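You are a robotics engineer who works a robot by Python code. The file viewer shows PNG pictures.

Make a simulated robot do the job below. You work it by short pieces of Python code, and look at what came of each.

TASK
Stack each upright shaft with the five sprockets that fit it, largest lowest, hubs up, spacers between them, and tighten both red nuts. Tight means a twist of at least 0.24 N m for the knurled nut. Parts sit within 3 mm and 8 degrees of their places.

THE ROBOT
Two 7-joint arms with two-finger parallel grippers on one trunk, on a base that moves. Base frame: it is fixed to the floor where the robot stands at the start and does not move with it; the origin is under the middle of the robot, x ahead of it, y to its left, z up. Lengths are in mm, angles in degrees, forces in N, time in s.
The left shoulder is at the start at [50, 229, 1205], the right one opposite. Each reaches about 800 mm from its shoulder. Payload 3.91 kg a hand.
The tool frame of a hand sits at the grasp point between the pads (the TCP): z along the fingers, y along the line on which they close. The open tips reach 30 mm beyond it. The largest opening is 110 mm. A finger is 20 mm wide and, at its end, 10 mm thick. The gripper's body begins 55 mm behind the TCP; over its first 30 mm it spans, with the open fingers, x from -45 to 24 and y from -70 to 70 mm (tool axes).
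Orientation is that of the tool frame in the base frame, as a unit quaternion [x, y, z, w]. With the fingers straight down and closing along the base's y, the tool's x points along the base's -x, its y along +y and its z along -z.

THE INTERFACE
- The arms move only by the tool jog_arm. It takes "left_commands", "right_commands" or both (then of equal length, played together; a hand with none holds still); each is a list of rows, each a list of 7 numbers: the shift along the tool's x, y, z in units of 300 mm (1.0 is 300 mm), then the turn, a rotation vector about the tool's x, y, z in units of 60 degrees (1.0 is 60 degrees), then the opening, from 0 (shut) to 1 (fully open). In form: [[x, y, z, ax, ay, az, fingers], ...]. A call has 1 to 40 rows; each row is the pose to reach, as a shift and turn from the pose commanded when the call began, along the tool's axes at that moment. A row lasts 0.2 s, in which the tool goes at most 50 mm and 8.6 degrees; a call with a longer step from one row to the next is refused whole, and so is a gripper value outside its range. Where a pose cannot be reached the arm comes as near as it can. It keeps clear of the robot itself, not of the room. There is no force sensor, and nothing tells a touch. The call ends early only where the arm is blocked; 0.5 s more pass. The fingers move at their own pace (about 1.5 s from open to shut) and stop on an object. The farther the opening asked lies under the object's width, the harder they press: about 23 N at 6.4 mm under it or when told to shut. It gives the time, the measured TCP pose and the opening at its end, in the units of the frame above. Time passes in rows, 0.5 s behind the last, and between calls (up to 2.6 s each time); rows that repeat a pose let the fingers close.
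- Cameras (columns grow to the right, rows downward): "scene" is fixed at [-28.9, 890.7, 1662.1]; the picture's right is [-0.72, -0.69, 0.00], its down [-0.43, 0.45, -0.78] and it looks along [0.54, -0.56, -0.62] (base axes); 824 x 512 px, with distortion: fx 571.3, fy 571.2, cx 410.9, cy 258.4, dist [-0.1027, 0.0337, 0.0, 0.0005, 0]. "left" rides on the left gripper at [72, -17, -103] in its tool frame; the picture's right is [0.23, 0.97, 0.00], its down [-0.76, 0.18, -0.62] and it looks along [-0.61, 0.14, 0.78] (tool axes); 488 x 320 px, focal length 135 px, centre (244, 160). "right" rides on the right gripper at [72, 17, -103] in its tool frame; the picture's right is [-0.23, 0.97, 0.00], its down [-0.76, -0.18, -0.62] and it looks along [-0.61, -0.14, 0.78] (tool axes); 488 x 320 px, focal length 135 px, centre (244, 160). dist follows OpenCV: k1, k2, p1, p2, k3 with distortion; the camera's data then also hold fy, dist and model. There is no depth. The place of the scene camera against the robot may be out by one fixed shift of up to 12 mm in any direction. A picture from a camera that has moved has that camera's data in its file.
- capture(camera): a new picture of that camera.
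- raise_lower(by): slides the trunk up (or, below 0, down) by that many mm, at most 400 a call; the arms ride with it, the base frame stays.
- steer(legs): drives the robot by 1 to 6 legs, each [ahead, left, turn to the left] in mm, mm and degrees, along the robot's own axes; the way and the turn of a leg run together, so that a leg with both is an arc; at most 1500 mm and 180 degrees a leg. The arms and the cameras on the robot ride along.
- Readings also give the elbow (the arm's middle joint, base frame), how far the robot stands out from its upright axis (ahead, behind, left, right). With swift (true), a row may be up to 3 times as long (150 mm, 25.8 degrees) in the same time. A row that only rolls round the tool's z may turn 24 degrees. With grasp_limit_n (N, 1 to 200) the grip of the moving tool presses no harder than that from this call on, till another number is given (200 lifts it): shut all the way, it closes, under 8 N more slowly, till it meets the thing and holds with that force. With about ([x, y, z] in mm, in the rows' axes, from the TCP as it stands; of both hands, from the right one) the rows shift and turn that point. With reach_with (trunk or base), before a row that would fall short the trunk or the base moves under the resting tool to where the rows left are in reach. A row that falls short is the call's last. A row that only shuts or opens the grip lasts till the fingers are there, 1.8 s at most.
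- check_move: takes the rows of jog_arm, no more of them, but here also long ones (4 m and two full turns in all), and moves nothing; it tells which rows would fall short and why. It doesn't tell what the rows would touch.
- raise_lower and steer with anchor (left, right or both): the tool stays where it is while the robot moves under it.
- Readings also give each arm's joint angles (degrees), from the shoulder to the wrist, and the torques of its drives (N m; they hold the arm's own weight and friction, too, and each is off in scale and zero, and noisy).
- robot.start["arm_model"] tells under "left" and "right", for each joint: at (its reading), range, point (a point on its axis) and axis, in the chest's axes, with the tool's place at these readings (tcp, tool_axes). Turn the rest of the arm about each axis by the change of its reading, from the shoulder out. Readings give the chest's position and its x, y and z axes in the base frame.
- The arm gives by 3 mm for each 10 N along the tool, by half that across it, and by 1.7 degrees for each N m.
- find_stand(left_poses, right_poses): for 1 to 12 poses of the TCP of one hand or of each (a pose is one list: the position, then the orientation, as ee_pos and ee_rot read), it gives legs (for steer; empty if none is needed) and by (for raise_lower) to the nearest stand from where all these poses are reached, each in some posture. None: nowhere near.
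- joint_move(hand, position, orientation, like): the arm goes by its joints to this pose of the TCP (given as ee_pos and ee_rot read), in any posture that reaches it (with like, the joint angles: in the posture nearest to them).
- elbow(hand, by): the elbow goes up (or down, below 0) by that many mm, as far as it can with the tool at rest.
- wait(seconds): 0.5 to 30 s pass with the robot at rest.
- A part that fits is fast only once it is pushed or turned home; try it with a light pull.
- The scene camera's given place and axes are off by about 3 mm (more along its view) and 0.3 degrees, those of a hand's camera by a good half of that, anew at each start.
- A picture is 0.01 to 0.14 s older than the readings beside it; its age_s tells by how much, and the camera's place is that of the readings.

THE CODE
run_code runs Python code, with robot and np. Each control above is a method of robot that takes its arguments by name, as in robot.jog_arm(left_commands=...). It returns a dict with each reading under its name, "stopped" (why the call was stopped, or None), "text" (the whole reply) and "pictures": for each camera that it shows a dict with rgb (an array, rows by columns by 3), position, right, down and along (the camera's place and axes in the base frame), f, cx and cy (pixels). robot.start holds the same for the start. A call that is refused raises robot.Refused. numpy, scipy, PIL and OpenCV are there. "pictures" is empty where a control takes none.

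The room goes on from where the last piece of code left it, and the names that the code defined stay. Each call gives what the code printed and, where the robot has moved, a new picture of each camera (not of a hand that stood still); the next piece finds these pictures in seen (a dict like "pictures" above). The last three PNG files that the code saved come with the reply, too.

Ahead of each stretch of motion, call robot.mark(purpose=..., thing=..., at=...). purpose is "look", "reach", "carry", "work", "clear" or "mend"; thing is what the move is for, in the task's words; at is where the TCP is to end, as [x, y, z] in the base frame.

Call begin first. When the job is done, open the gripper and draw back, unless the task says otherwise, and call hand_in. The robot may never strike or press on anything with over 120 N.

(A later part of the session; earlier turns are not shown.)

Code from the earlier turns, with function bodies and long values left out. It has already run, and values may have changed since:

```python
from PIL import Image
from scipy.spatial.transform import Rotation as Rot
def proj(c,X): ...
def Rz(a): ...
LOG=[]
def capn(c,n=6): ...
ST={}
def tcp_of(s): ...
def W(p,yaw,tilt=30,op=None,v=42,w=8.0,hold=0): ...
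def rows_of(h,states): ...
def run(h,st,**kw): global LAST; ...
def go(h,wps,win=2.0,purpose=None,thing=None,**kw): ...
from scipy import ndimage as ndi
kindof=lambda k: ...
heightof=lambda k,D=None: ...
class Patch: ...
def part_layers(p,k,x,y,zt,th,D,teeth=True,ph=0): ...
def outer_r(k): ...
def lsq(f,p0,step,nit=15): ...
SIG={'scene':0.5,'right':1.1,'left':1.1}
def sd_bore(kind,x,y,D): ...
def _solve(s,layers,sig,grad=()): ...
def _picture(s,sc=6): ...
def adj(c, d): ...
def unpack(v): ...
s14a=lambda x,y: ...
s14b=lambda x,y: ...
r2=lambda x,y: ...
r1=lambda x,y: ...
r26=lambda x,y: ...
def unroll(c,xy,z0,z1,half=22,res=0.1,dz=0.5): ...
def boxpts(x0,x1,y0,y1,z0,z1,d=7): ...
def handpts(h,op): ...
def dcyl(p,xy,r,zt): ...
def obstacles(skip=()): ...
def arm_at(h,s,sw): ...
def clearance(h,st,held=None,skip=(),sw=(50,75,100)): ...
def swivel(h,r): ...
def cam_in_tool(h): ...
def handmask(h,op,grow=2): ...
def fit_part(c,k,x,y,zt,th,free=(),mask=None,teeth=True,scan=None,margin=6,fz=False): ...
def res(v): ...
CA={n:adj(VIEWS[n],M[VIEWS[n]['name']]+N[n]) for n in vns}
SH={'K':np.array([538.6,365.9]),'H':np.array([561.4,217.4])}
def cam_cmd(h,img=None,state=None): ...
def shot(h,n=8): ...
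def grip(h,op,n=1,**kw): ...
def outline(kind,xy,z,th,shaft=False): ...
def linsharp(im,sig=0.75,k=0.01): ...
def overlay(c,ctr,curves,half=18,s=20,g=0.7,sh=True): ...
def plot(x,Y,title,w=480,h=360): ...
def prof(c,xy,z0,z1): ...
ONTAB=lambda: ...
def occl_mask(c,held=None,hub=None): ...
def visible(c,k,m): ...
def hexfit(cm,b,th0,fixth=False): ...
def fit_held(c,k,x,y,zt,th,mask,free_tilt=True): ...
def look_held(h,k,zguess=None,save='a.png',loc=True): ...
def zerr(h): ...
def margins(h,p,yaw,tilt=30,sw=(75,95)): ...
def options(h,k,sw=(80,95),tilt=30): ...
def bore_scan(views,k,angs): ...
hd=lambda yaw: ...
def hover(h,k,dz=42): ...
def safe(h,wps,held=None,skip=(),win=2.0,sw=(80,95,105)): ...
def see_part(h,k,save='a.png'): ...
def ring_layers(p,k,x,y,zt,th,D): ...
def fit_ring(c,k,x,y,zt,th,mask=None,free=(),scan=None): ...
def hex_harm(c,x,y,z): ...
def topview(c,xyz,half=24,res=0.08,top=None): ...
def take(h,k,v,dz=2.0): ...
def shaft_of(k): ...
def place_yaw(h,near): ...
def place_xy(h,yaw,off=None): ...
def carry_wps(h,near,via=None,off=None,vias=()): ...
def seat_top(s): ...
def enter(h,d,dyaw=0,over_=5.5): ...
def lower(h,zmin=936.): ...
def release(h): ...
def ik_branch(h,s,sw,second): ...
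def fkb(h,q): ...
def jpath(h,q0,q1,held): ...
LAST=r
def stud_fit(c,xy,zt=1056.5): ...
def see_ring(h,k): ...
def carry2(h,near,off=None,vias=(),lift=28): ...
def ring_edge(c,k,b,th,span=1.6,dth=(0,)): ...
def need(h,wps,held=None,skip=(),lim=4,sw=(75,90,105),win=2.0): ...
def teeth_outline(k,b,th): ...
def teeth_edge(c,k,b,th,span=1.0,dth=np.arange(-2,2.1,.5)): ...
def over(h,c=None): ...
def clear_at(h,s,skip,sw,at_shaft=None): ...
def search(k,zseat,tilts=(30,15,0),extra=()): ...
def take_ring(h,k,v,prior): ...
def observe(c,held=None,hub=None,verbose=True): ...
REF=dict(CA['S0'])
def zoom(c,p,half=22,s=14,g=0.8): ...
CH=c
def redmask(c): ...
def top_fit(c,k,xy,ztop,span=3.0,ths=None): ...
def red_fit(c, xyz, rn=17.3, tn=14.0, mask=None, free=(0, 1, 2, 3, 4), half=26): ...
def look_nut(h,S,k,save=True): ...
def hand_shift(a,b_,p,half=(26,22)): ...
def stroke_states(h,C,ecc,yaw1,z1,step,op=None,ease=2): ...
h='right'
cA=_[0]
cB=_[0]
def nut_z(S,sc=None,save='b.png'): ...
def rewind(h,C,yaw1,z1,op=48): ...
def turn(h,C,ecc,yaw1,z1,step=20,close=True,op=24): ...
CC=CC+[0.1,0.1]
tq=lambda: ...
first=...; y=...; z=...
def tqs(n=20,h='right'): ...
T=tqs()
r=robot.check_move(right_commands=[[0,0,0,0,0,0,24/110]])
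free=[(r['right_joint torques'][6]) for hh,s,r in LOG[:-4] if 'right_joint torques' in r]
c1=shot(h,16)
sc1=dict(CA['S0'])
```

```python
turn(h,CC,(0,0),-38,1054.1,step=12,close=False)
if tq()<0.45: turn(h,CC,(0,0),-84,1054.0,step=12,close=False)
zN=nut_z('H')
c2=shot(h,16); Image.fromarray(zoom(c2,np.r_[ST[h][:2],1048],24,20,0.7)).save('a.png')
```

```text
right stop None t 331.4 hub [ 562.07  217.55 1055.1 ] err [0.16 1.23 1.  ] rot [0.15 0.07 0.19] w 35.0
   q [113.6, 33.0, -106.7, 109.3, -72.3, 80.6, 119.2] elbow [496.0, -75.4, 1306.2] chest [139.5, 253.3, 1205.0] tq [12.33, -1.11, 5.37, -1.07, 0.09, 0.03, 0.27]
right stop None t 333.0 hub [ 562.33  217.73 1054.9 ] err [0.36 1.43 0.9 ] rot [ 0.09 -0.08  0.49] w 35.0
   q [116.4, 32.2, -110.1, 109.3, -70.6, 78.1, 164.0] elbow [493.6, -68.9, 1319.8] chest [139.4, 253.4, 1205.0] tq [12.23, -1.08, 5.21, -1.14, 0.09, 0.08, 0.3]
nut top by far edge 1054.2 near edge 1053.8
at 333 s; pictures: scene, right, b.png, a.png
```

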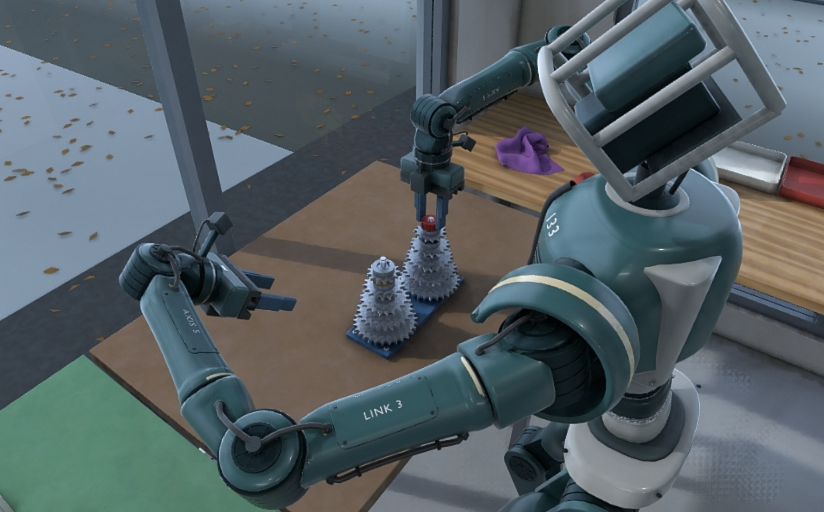

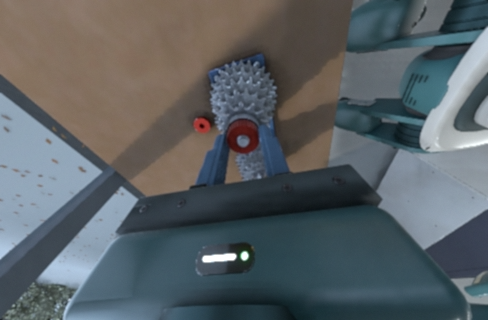

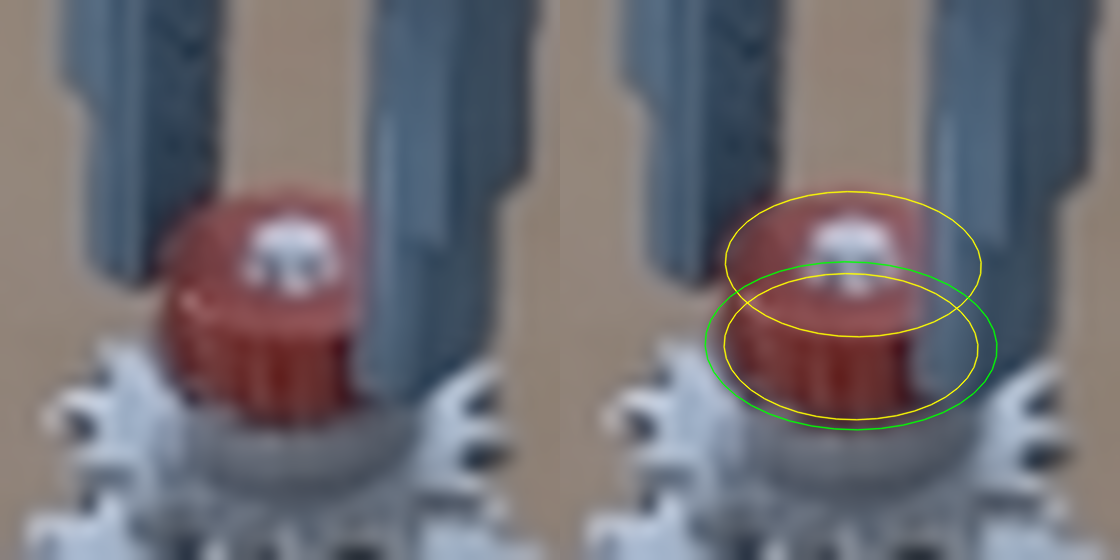

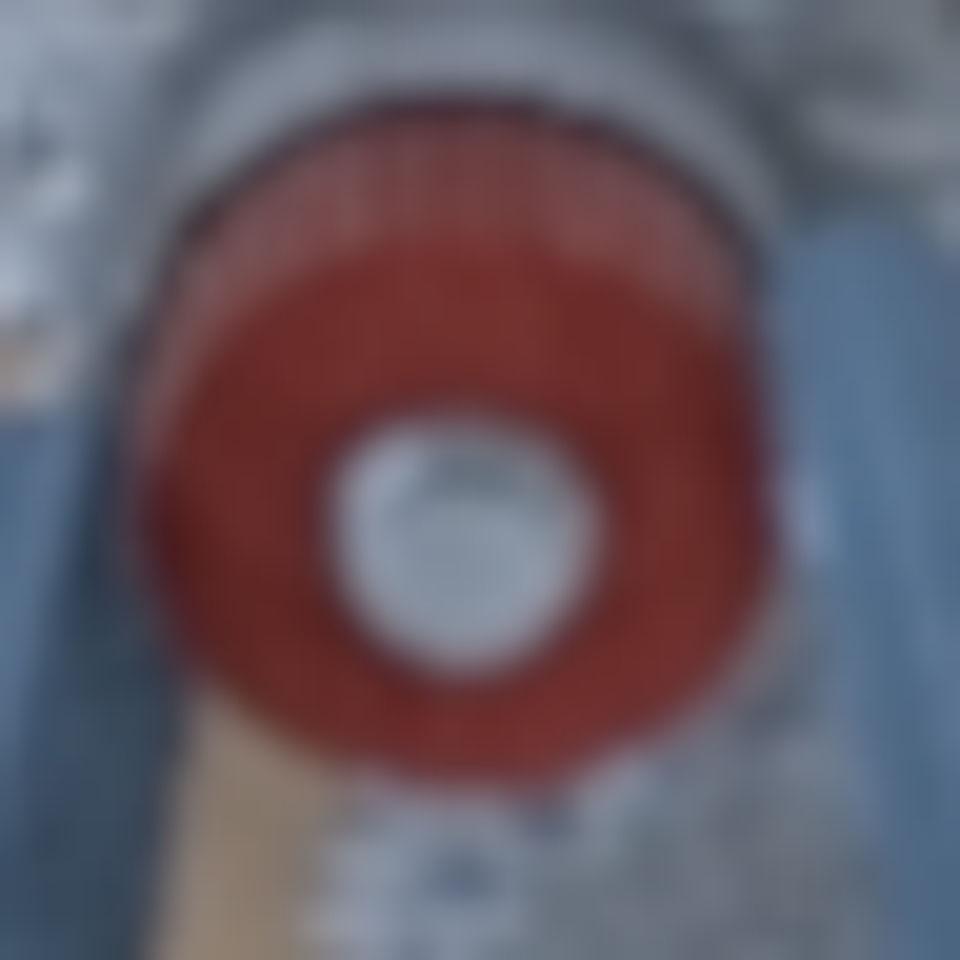

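```python
T=[]
for i in range(3):
    r=robot.wait(seconds=0.5); T.append(r['right_joint torques'][6]); print(r['clock'],r['right_joint torques'],r['right_joint angles'][6])
sc=dict(CA['S0']); sc['rgb']=capn('scene',24)['rgb']
Image.fromarray(np.hstack([zoom(REF,np.r_[550,290,960],80,5),zoom(sc,np.r_[550,290,960],80,5)])).save('a.png')
```

```text
333.5 [12.01, -0.73, 5.44, -1.08, 0.03, 0.05, 0.22] 164.2
334.0 [11.94, -0.57, 5.44, -0.96, -0.04, 0.03, 0.24] 164.2
334.5 [11.98, -0.64, 5.46, -1.13, 0.03, 0.08, 0.2] 164.2
at 334 s; pictures: scene, a.png
```

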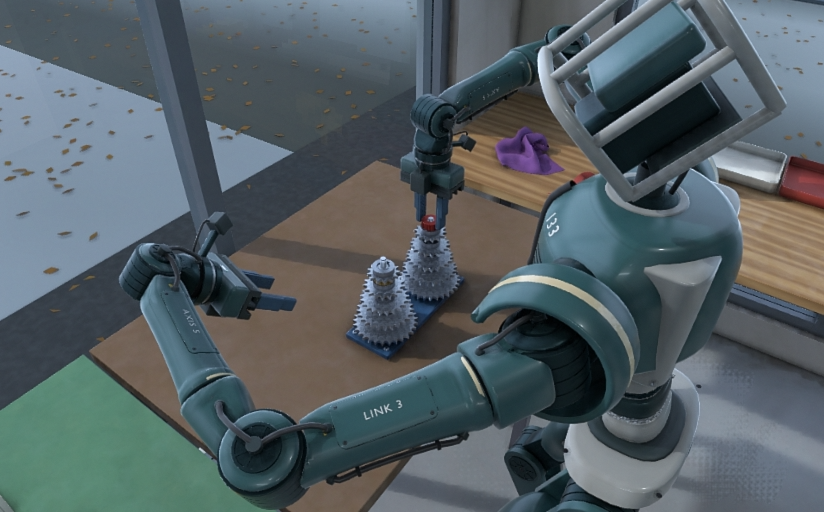

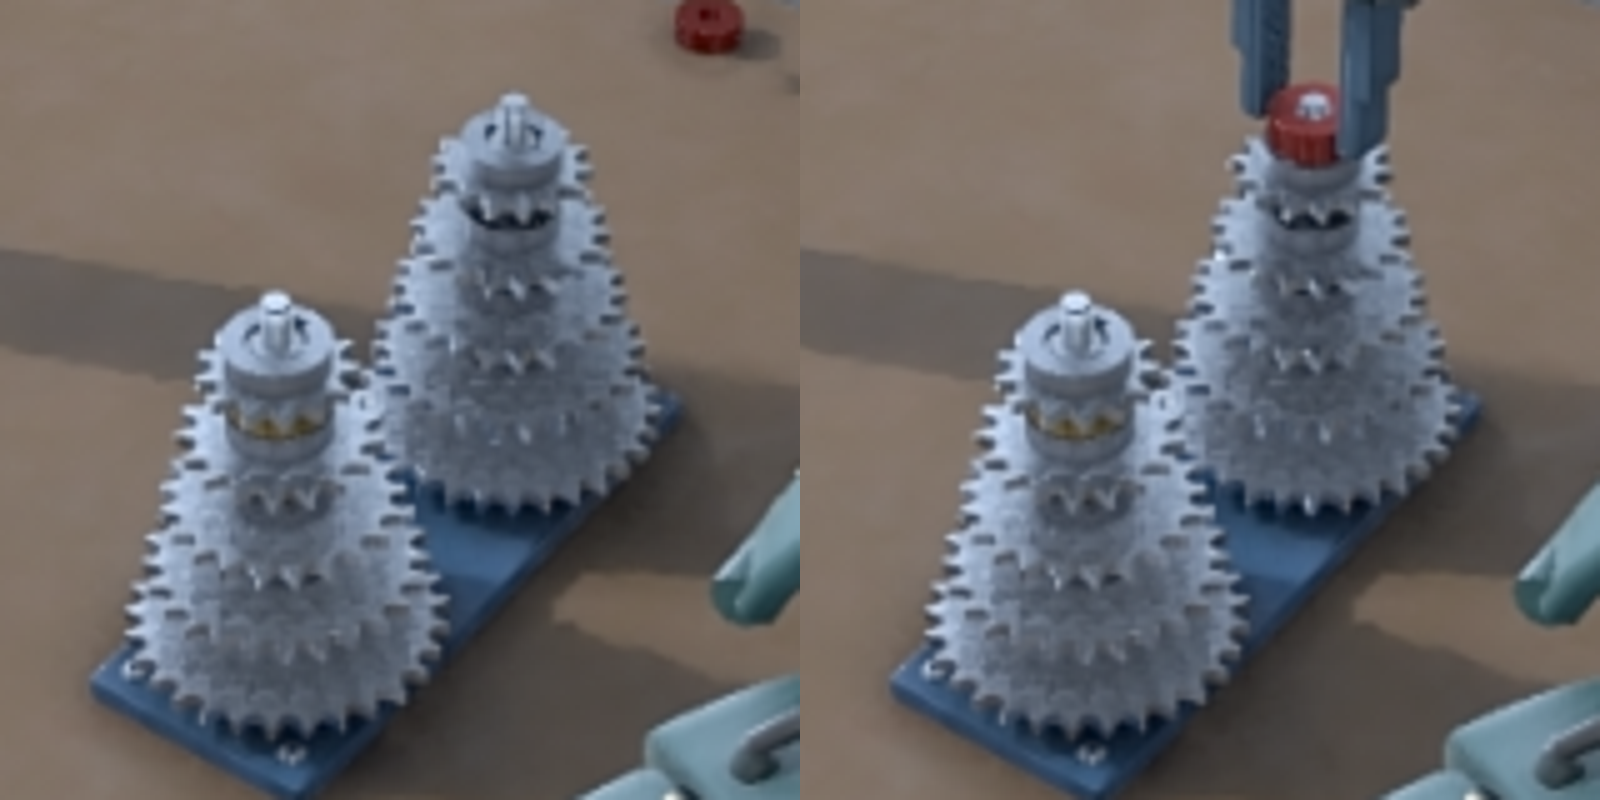

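```python
def knurl(c,ztop,k='N2',Ns=np.arange(16,64)):
    s=c['state']; m=handmask(c['name'],c['op']+1); v,_,_=fit_ring(c,k,s[0],s[1],ztop,0,m)
    a=np.radians(np.arange(-42,42.1,0.5)); g=np.log(c['rgb'].astype(float).mean(2)+3); nad=np.arctan2(*(c['position'][:2]-v[:2])[::-1]); prof=[]
    for dz in np.arange(3.5,11,1.):
        P=np.c_[v[0]+17.2*np.cos(nad+a),v[1]+17.2*np.sin(nad+a),np.full(len(a),ztop-dz)]; uv=proj(c,P)-0.5
        prof.append(ndi.map_coordinates(g,[uv[:,1],uv[:,0]],order=3))
    p=np.mean(prof,0); p=p-ndi.gaussian_filter1d(p,9); w=np.hanning(len(a)); ah=nad+a-np.radians(s[3])
    F=np.array([np.sum(w*p*np.exp(-1j*N*ah))/w.sum() for N in Ns]); return Ns,F,p
c3=shot(h,40)
ims=[]
for nm,c,z in (('CH',CH,1076.8),('cA',cA,1056.8),('cB',cB,1056.1),('c1',c1,1054.5),('c2',c2,1053.8),('c3',c3,1053.8)):
    Ns,F,p=knurl(c,z); i=np.argsort(-np.abs(F))[:3]
    print(nm,'yaw',c['state'][3],[(int(Ns[j]),round(abs(F[j])*1000,1),round(np.degrees(np.angle(F[j])))) for j in i],'| N36,40,48:',[(round(abs(F[Ns==N][0])*1000,1),round(np.degrees(np.angle(F[Ns==N][0])))) for N in (36,40,48)])
    ims.append(np.tile(np.clip(128+p*3000,0,255),(20,1)))
Image.fromarray(np.vstack(ims).astype(np.uint8)).resize((1014,480),Image.NEAREST).save('a.png')
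```

```text
CH yaw 244.0 [(32, np.float64(7.0), 125), (31, np.float64(6.9), 119), (33, np.float64(6.8), 130)] | N36,40,48: [(np.float64(5.8), 132), (np.float64(5.0), 139), (np.float64(0.1), 150)]
cA yaw 244.0 [(32, np.float64(7.2), -151), (33, np.float64(7.0), -146), (31, np.float64(6.9), -158)] | N36,40,48: [(np.float64(5.1), -146), (np.float64(4.1), -148), (np.float64(0.3), 53)]
cB yaw -76.0 [(32, np.float64(8.7), -170), (33, np.float64(8.6), -158), (31, np.float64(8.4), 177)] | N36,40,48: [(np.float64(6.9), -127), (np.float64(3.9), -98), (np.float64(0.5), 5)]
c1 yaw 8.0 [(27, np.float64(3.0), 161), (28, np.float64(3.0), 179), (29, np.float64(3.0), -164)] | N36,40,48: [(np.float64(0.8), -80), (np.float64(1.7), 174), (np.float64(0.1), -157)]
c2 yaw -84.0 [(31, np.float64(10.6), -170), (30, np.float64(10.4), 180), (32, np.float64(10.2), -161)] | N36,40,48: [(np.float64(5.3), -139), (np.float64(3.9), -159), (np.float64(1.1), -58)]
c3 yaw -84.0 [(30, np.float64(10.9), 179), (31, np.float64(10.8), -170), (29, np.float64(10.5), 168)] | N36,40,48: [(np.float64(4.8), -136), (np.float64(3.3), -170), (np.float64(0.7), -83)]
at 334 s; pictures: a.png
```

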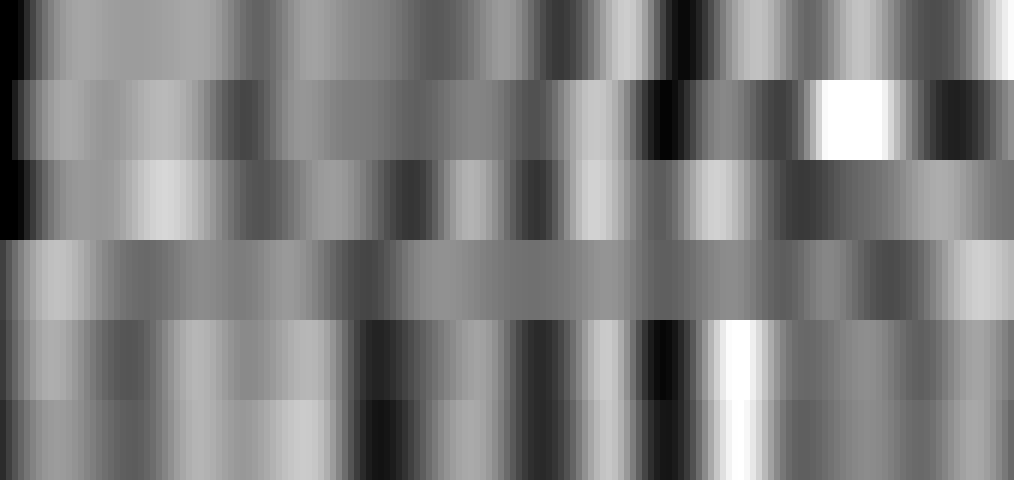

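```python
scS=sc
s=ST[h].copy(); s[3]-=5.6; s[5]=0
robot.mark(purpose='work',thing='red nut',at=[float(x) for x in tcp_of(s)[0].round(1)])
run(h,np.array([s]))
c4=shot(h,40); sc=dict(CA['S0']); sc['rgb']=capn('scene',24)['rgb']
ims=[]
for nm,c,z in (('c3',c3,1053.8),('c4',c4,1053.8)):
    Ns,F,p=knurl(c,z); print(nm,c['state'][3],[(N,round(abs(F[Ns==N][0])*1000,1),round(np.degrees(np.angle(F[Ns==N][0])))) for N in (30,32,36)])
    ims.append(np.tile(np.clip(128+p*3000,0,255),(20,1)))
Image.fromarray(np.vstack(ims).astype(np.uint8)).resize((1014,160),Image.NEAREST).save('a.png')
Image.fromarray(np.hstack([zoom(c,np.r_[ST[h][:2],1048],24,14,0.7) for c in (c3,c4)])).save('b.png')
Image.fromarray(np.hstack([zoom(c,np.r_[SH['H'],1045],16,20,0.6) for c in (scS,sc)])).save('c.png')
```

```text
right stop None t 335.0 hub [ 562.43  217.73 1054.8 ] err [0.46 1.43 0.8 ] rot [ 0.08 -0.08  0.09] w 35.0
   q [116.8, 32.1, -110.6, 109.3, -70.3, 77.7, 169.9] elbow [492.3, -71.3, 1323.1] chest [139.4, 253.4, 1205.0] tq [12.25, -1.04, 5.26, -1.38, 0.17, 0.05, 0.21]
c3 -84.0 [(30, np.float64(10.9), 179), (32, np.float64(10.3), -160), (36, np.float64(4.8), -136)]
c4 -89.6 [(30, np.float64(8.9), -65), (32, np.float64(8.8), -44), (36, np.float64(5.7), -22)]
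at 335 s; pictures: scene, right, a.png, b.png, c.png
```

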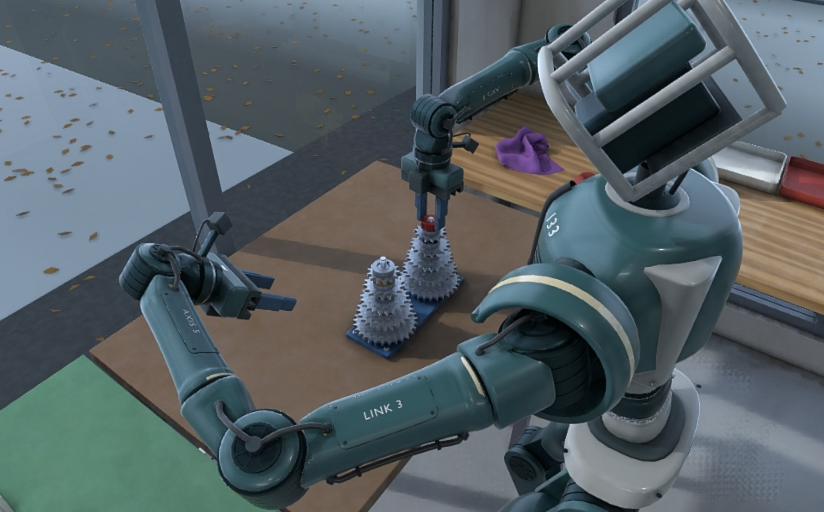

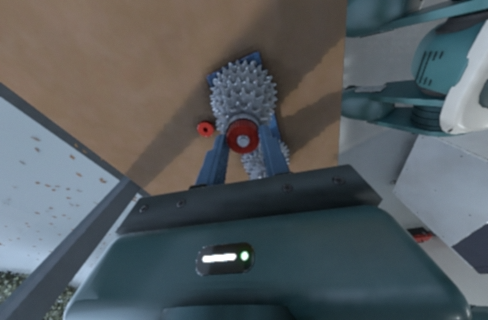

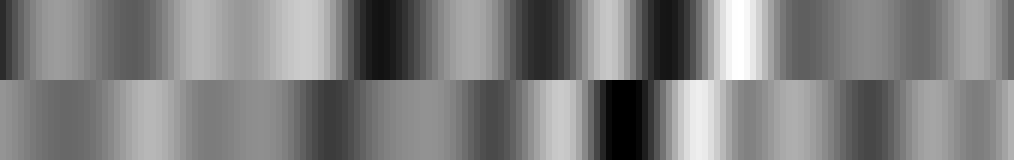

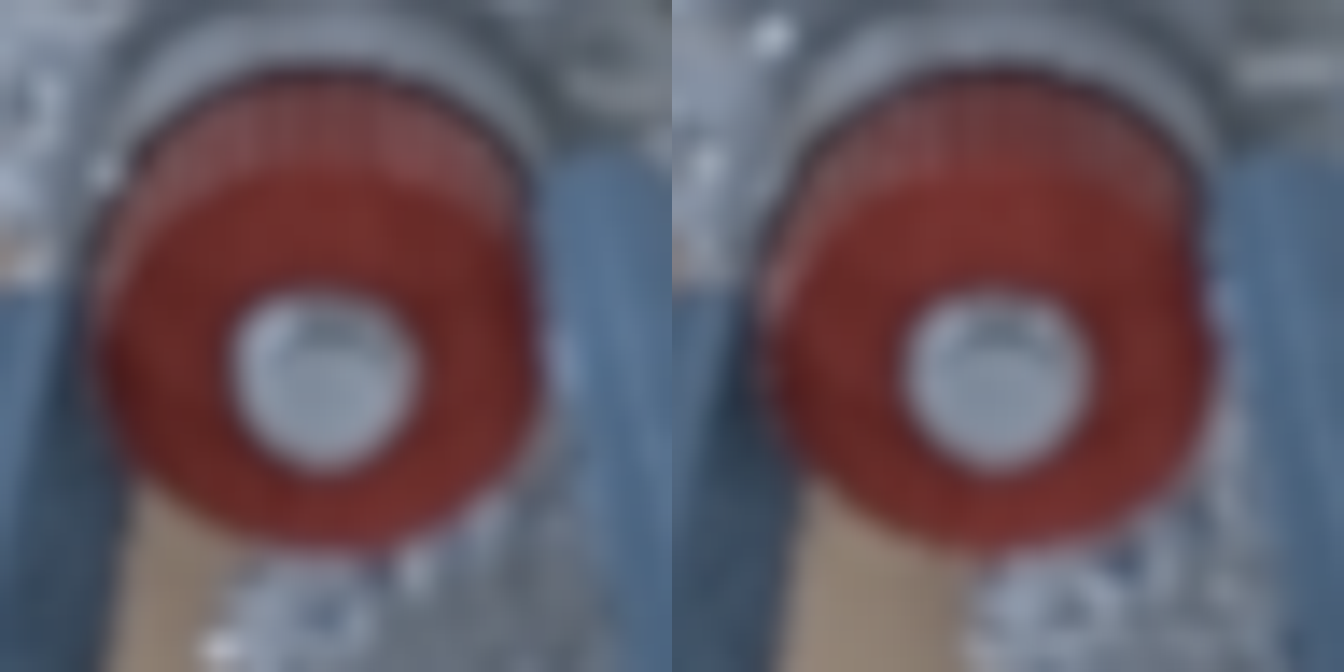

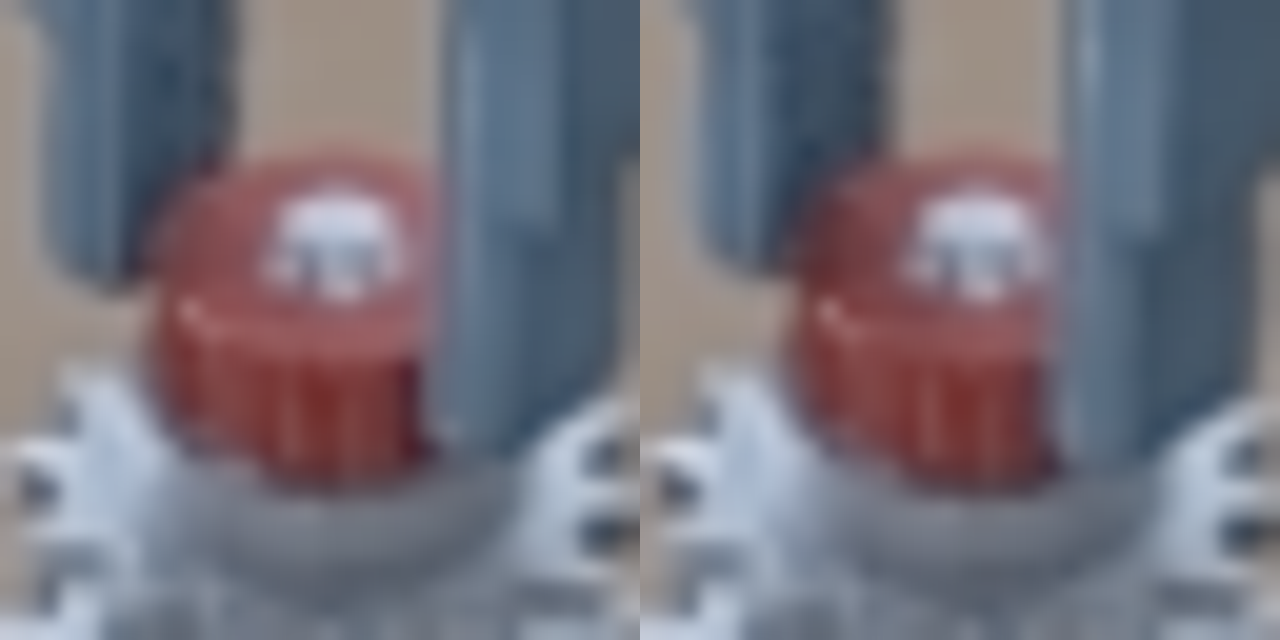

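```python
for d in (0.4,0.4,0.6):
    s=ST[h].copy(); s[3]-=d; s[5]=0
    run(h,np.array([s]),grasp_limit_n=200)
```

```text
right stop None t 335.3 hub [ 562.43  217.67 1054.8 ] err [0.46 1.43 0.8 ] rot [-0.08 -0.08  0.32] w 35.0
   q [116.9, 32.1, -110.6, 109.3, -70.3, 77.7, 170.1] elbow [492.3, -71.3, 1323.1] chest [139.4, 253.4, 1205.0] tq [12.1, -1.09, 5.32, -1.35, 0.08, 0.09, 0.22]
right stop None t 335.7 hub [ 562.43  217.73 1054.8 ] err [0.46 1.43 0.8 ] rot [ 0.08 -0.08  0.56] w 35.0
   q [116.9, 32.1, -110.6, 109.3, -70.3, 77.7, 170.2] elbow [492.3, -71.3, 1323.1] chest [139.4, 253.4, 1205.0] tq [12.05, -1.04, 5.32, -1.45, 0.17, 0.12, 0.22]
right stop None t 336.1 hub [ 562.4  217.7 1054.8] err [0.46 1.43 0.8 ] rot [0.   0.   0.43] w 35.0
   q [116.9, 32.0, -110.7, 109.3, -70.3, 77.7, 171.0] elbow [492.3, -71.3, 1323.1] chest [139.4, 253.4, 1205.0] tq [12.22, -1.18, 5.19, -1.29, 0.15, 0.04, 0.19]
at 336 s; pictures: scene
```

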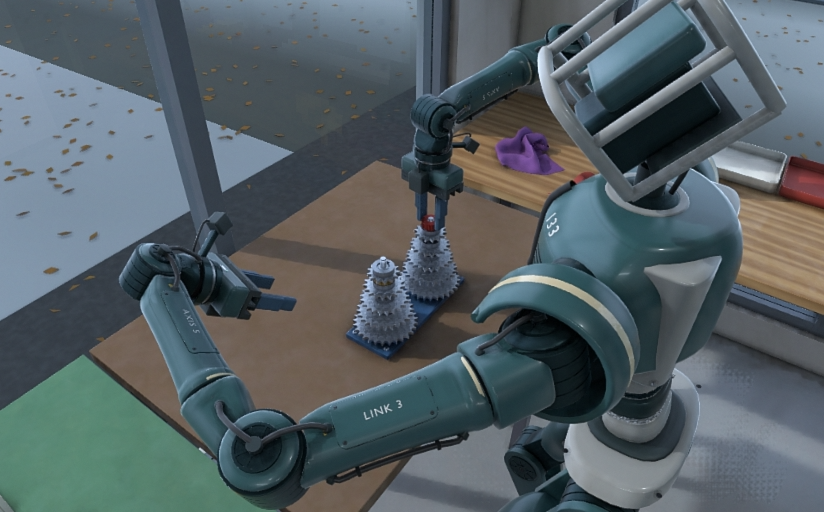

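```python
sc5=dict(CA['S0']); sc5['rgb']=capn('scene',40)['rgb']; c5=shot(h,40)
def unroll(c,xy,ztop,amax=75,ch=None):
    nad=np.arctan2(*(c['position'][:2]-xy)[::-1]); a=nad+np.radians(np.arange(-amax,amax+.1,0.25)); zs=ztop+2-np.arange(0,18,.15)
    A,Z=np.meshgrid(a,zs); uv=proj(c,np.c_[xy[0]+17.3*np.cos(A.ravel()),xy[1]+17.3*np.sin(A.ravel()),Z.ravel()])-0.5
    im=linsharp(c['rgb'],SIG[c['name']],0.02)
    return np.stack([ndi.map_coordinates(im[...,j].astype(float),[uv[:,1],uv[:,0]],order=3).reshape(A.shape) for j in range(3)],-1)
U=[unroll(c,SH['H'],1054.) for c in (sc1,scS,sc,sc5)]
Image.fromarray((255*np.clip(np.vstack(U)/170,0,1)**0.8).astype(np.uint8)).resize((1202,960),Image.BICUBIC).save('a.png')
Image.fromarray(zoom(sc5,np.r_[SH['H'],1075],36,14,0.6)).save('b.png')
cl=shot('left',24); print(proj(cl,np.r_[SH['H'],1050]),proj(cl,np.r_[SH['K'],1050]))
Image.fromarray(np.clip(cl['rgb'][:110,190:320],0,255).astype(np.uint8)).resize((1040,880),Image.BICUBIC).save('c.png')
```

```text
[[255.4  -24.08]] [[265.8   39.15]]
at 336 s; pictures: a.png, b.png, c.png
```

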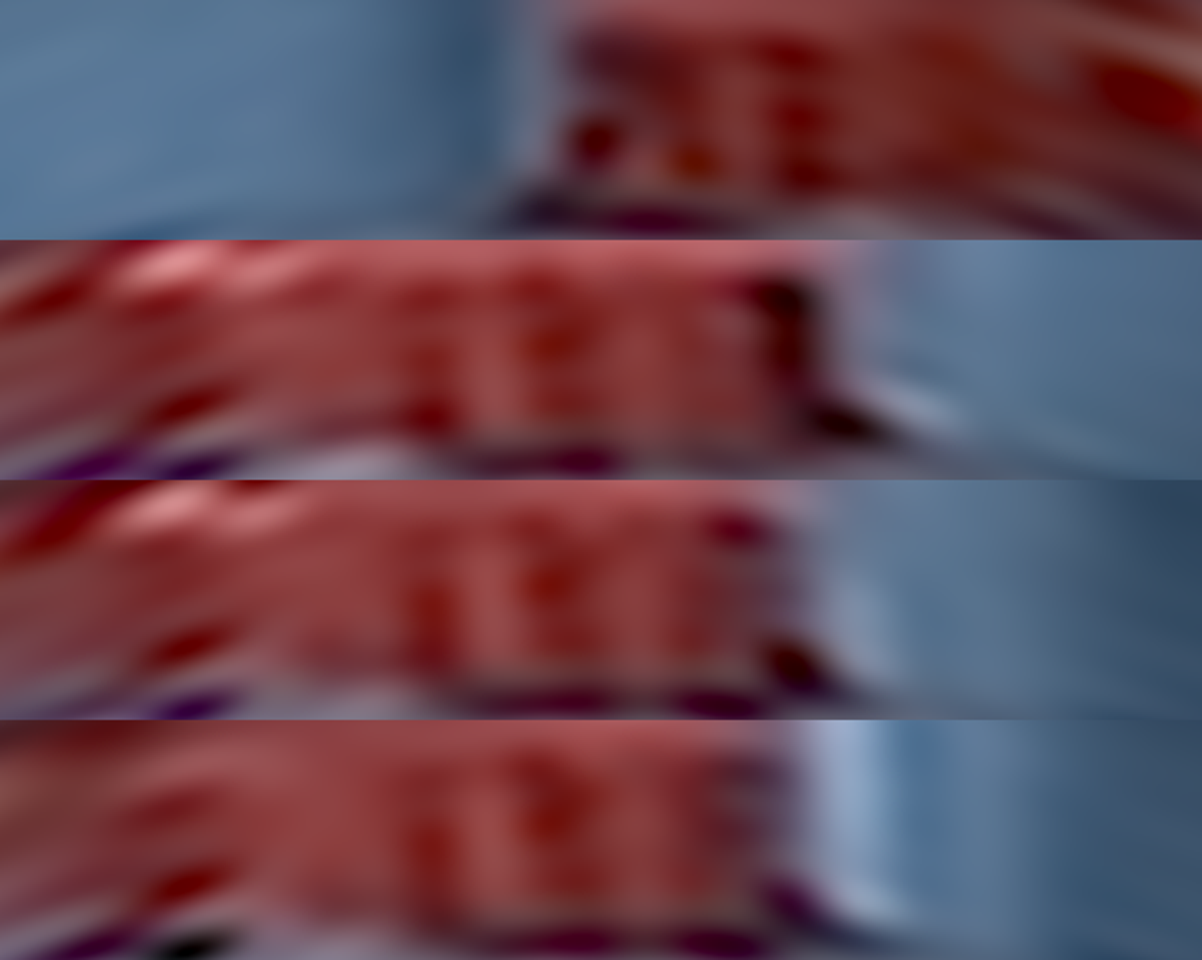

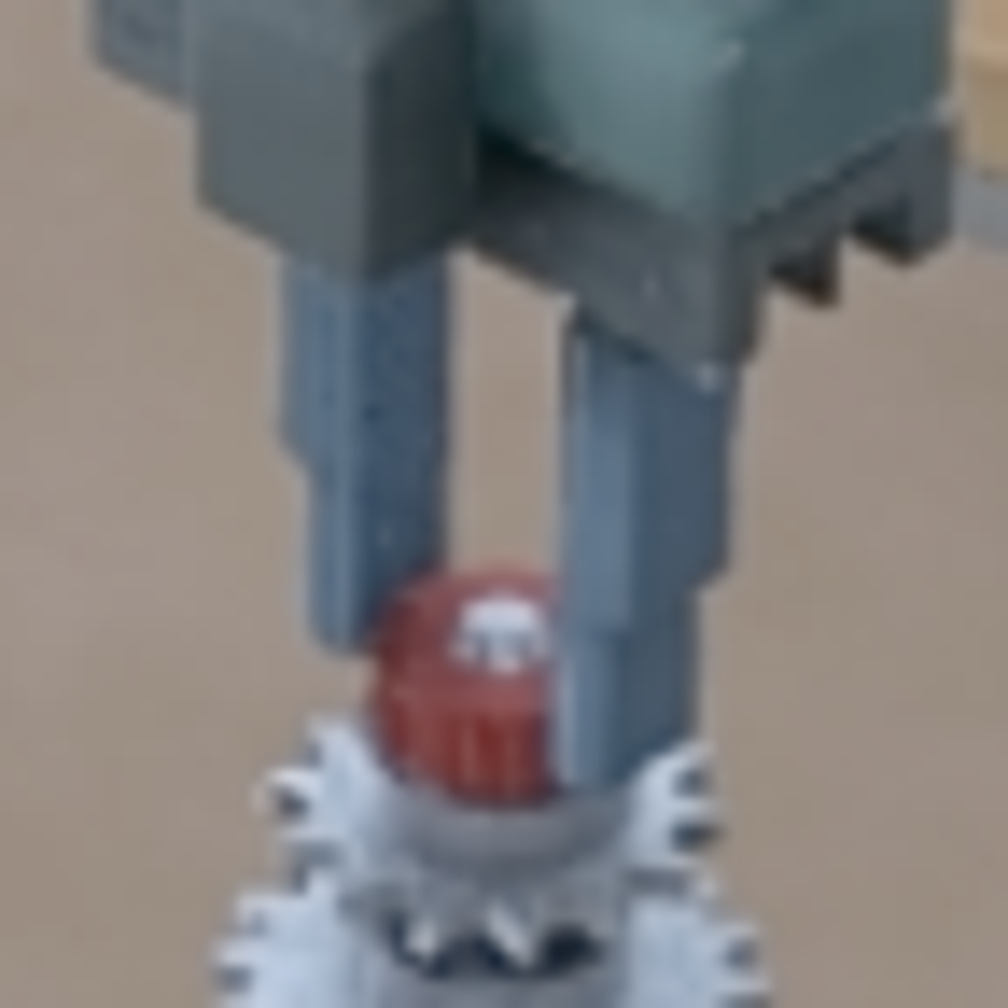

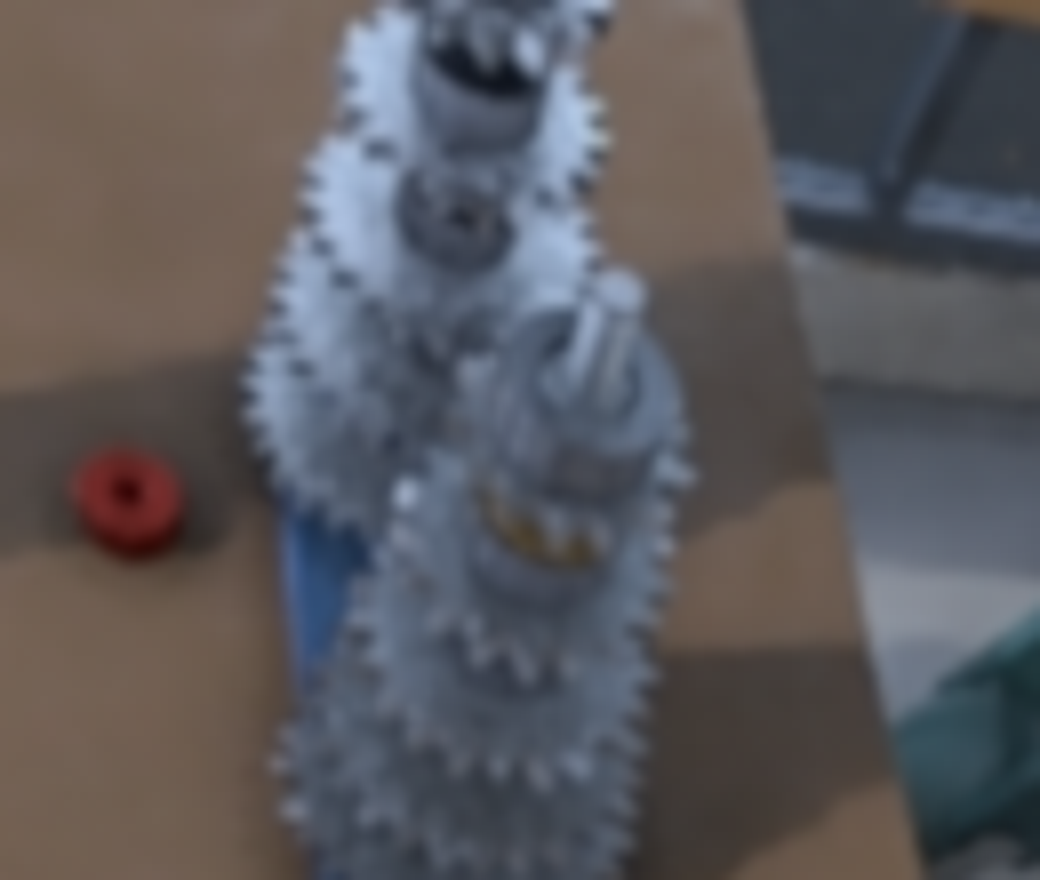

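```python
T0=np.mean([r['right_joint torques'] for hh,s,r in LOG[-4:]],0)
def jac(h,r):
    M=robot.start['arm_model'][h]; q=np.array(r[h+'_joint angles']); R=np.eye(3); t=np.zeros(3); ax=[];pt=[]
    for i in range(7):
        a=R@np.array(M['axis'][i]); p=R@np.array(M['point'][i])+t; ax.append(a); pt.append(p)
        Ri=Rot.from_rotvec(a/np.linalg.norm(a)*np.radians(q[i]-M['at'][i])).as_matrix(); R=Ri@R; t=Ri@(t-p)+p
    C=np.array(r['chest axes']).T; c=np.array(r['chest position']); ax=np.array(ax)@C.T; pt=np.array(pt)@C.T+c
    return ax,pt,C@(R@np.array(M['tcp'])+t)+c
def wrench(h,r,T0,at,full=False):
    ax,pt,tcp=jac(h,r); off=tcp-np.array(r[h+'_ee_pos']); p=np.array(at)+off
    J=np.c_[np.cross(ax,(p-pt)/1000),ax]; d=np.array(r[h+'_joint torques'])-T0; sg=np.array([.35,.35,.2,.2,.06,.06,.02])
    cols=[0,1,2,3,4,5] if full else [0,1,2,5]
    w=np.linalg.lstsq(J[:,cols]/sg[:,None],d/sg,rcond=None)[0]; return w.round(3),((J[:,cols]@w-d)/sg).round(1)
s=ST[h].copy()
robot.mark(purpose='work',thing='red nut',at=[float(x) for x in (tcp_of(s)[0]+[0,0,6]).round(1)])
go(h,[W(s[:3]+[0,0,6],s[3],0,v=2.5)],win=1.0)
print(wrench(h,LAST,T0,np.r_[ST[h][:2],1050]))
sc6=dict(CA['S0']); sc6['rgb']=capn('scene',24)['rgb']; print('hand moved',hand_shift(sc5,sc6,np.r_[SH['H'],1150]))
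Image.fromarray(np.hstack([zoom(c,np.r_[SH['H'],1050],20,16,0.6) for c in (sc5,sc6)])).save('b.png')
```

```text
right stop None t 337.3 hub [ 562.3  216.1 1055.6] err [ 0.36 -0.17 -4.4 ] rot [0.   0.   0.03] w 35.2
   q [118.0, 31.8, -111.5, 109.2, -69.3, 77.3, 171.0] elbow [489.2, -70.5, 1328.1] chest [140.0, 253.4, 1204.8] tq [16.09, 0.09, 8.63, -2.69, -0.01, 0.36, -0.05]
(array([ 0.31, -1.37, 12.32,  0.26]), array([ 1.5, -1. , -0.7,  0.8, -0.3, -0.1,  0.1]))
hand moved (np.float64(-0.5502259923634388), np.float64(2.049465704351637))
at 337 s; pictures: scene, b.png
```

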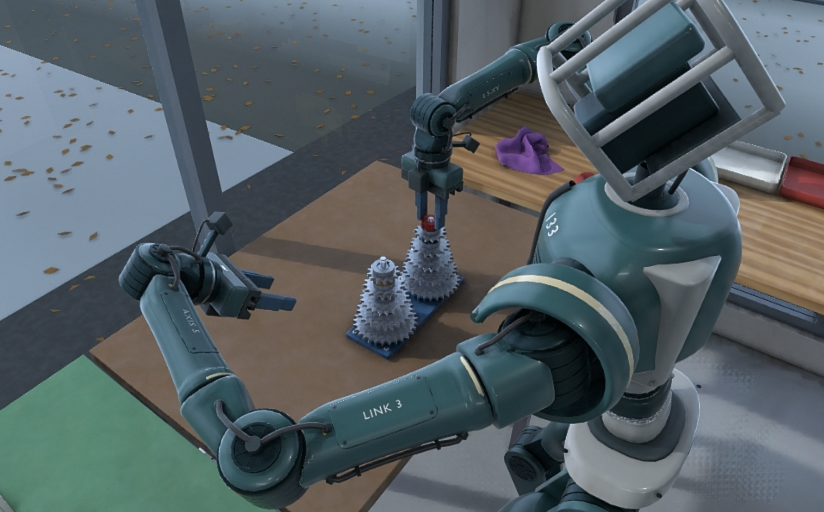

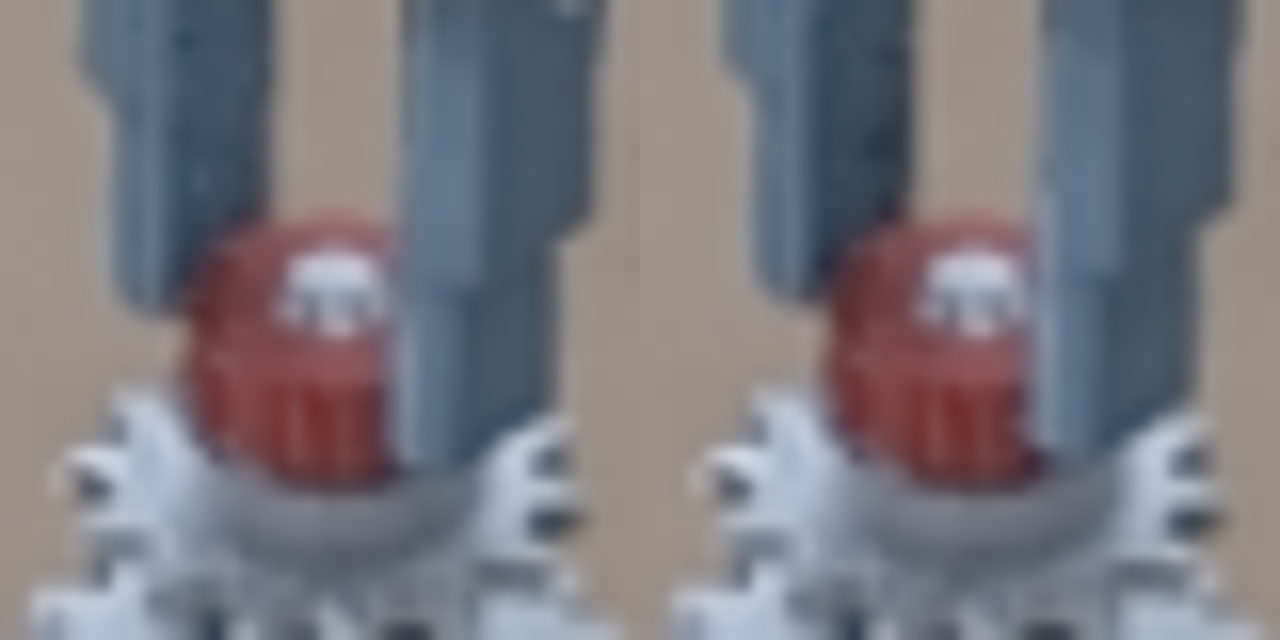

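```python
s=ST[h].copy(); s[2]=1055.; s[5]=52
robot.mark(purpose='reach',thing='red nut',at=[float(x) for x in np.r_[CC-35.5*hd(90)[:2],1074.].round(1)])
run(h,np.array([s]))
def orbit_states(h,C,e0,e1,yaw1,z1,op,step=8.0,ease=1,lag=0.):
    s=ST[h]; D=yaw1-s[3]; n=max(3,int(np.ceil(abs(D)/step))+ease); w=np.ones(n)
    for i in range(ease): w[i]=w[-1-i]=(i+1)/(ease+1)
    t=np.cumsum(w)/w.sum(); e0=np.array(e0,float); e1=np.array(e1,float); out=[]
    for a in t:
        b=np.clip((a-lag)/(1-lag),0,1); out.append(np.r_[C-Rz(s[3]+D*a)[:2,:2]@(e0+(e1-e0)*b),s[2]+(z1-s[2])*a,s[3]+D*a,0,op])
    return np.array(out)
st=orbit_states(h,CC,(0,0),(-1,35.5),0,1053.5,110,lag=0.15)
print(robot.check_move(right_commands=rows_of(h,st))['text'], clearance(h,st,None,('N2','H5'),(100,115)))
run(h,st); TF=np.array(LAST['right_joint torques'])
c=shot(h,10); v,rms,_=fit_ring(c,'N2',CC[0],CC[1],1053.8,0,handmask(h,48)); print('nut rel',(Rz(-ST[h][3])[:2,:2]@(v[:2]-ST[h][:2])).round(2),v,rms)
sc7=dict(CA['S0']); sc7['rgb']=capn('scene',24)['rgb']
Image.fromarray(np.hstack([zoom(c,np.r_[CC,1048],36,9,0.7),zoom(sc7,np.r_[SH['H'],1050],27,12,0.6)])).save('a.png')
```

```text
right stop None t 338.1 hub [ 562.8  216.2 1056.4] err [ 0.86 -0.07  1.4 ] rot [0.   0.   0.03] w 52.1
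   q [117.8, 31.8, -111.6, 109.2, -69.4, 77.2, 171.0] elbow [494.0, -70.3, 1328.8] chest [139.3, 253.4, 1204.9] tq [11.3, -1.27, 5.35, -1.11, 0.04, 0.11, 0.0]
every row is in reach {('fing', 'shaftH'): (7, 12), ('fing', 'B3'): (21, 12), ('fing', 'studH'): (12, 12)}
right stop None t 341.2 hub [ 560.86  182.24 1053.1 ] err [-2.04  1.43 -0.4 ] rot [0.11 0.11 0.  ] w 110.4
   q [110.9, 40.3, -103.9, 112.9, -75.3, 83.8, 79.3] elbow [484.2, -106.9, 1291.0] chest [140.3, 253.2, 1206.8] tq [11.63, -1.65, 5.89, -0.81, 0.08, 0.12, 0.0]
nut rel [ 1.73 33.77] [ 564.67  214.54   -0.   1053.8 ] 4.4616677661717885
at 341 s; pictures: scene, right, a.png
```

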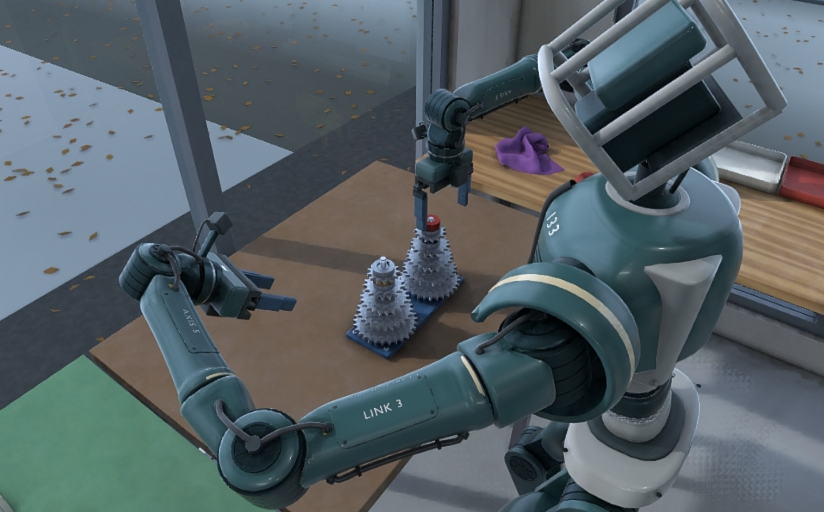

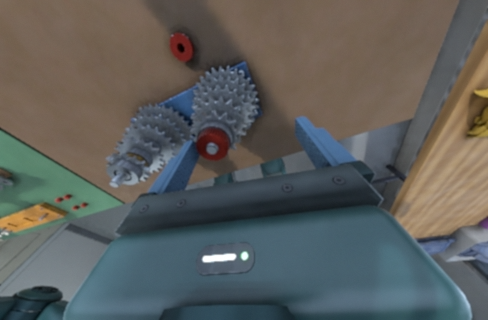

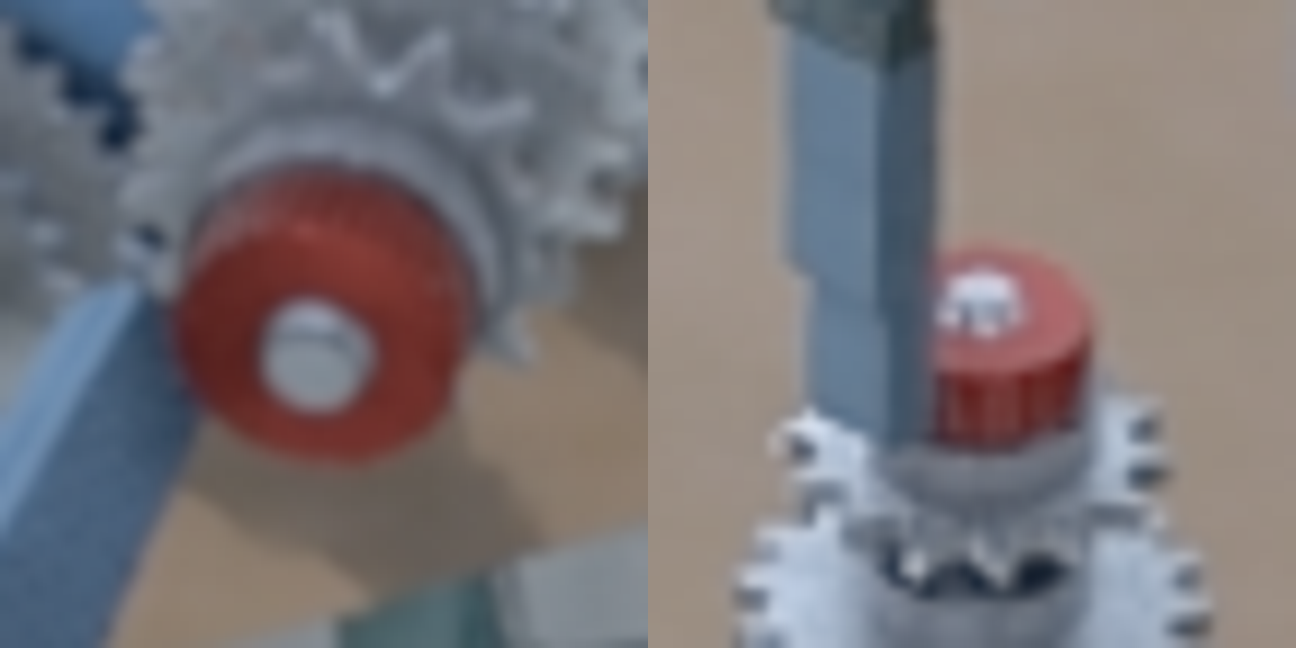

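```python
CC2=np.array([563.3,214.7]); s=ST[h]; e0=Rz(-s[3])[:2,:2]@(CC2-s[:2]); print(e0)
st=np.array([np.r_[CC2-Rz(y)[:2,:2]@np.array(e),1053.5,y,0,110] for y,e in ((0,(0,36)),(0,(-0.5,38.5)),(0,(-1,40.5)),(-2,(-1,42)),(-7,(-1,42.3)),(-14,(-1,42.3)),(-21,(-1,42.3)),(-25,(-1,42.3)))])
robot.mark(purpose='work',thing='red nut',at=[float(x) for x in tcp_of(st[-1])[0].round(1)])
run(h,st)
def padforce(h,C,T0):
    y=ST[h][3]; w,res=wrench(h,LAST,T0,np.r_[C,1049]); f=Rz(-y)@w[:3]; print('on the nut: fwd,left,up',f.round(1),'twist',w[3],'fwd*r',round(f[0]*0.0175,3),'ratio',round(abs(f[0]/f[1]),2),res); return f,w[3]
padforce(h,np.array([561.3,216.8]),TF)
sc8=dict(CA['S0']); sc8['rgb']=capn('scene',24)['rgb']
Image.fromarray(np.hstack([zoom(c,np.r_[SH['H'],1045],20,16,0.6) for c in (sc7,sc8)])).save('a.png')
print('stack moved',hand_shift(sc7,sc8,np.r_[SH['H'],985],half=(14,24)))
```

```text
[ 0.36 33.93]
right stop None t 343.2 hub [ 545.64  181.78 1053.9 ] err [-0.73  5.46  0.4 ] rot [ 1.03 -0.11  0.63] w 110.5
   q [114.1, 41.3, -106.0, 116.7, -73.8, 81.3, 105.7] elbow [480.2, -116.2, 1298.9] chest [139.3, 254.3, 1204.1] tq [11.19, 2.72, 2.49, -0.43, -0.22, 3.09, 0.29]
on the nut: fwd,left,up [  5.3 -12.9  -0.5] twist -0.094 fwd*r 0.093 ratio 0.41 [-0.5 -2.9  0.4 -1.9  0.4  0.7 -0. ]
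stack moved (np.float64(0.001205762570187128), np.float64(0.012350693673204747))
at 343 s; pictures: scene, right, a.png
```

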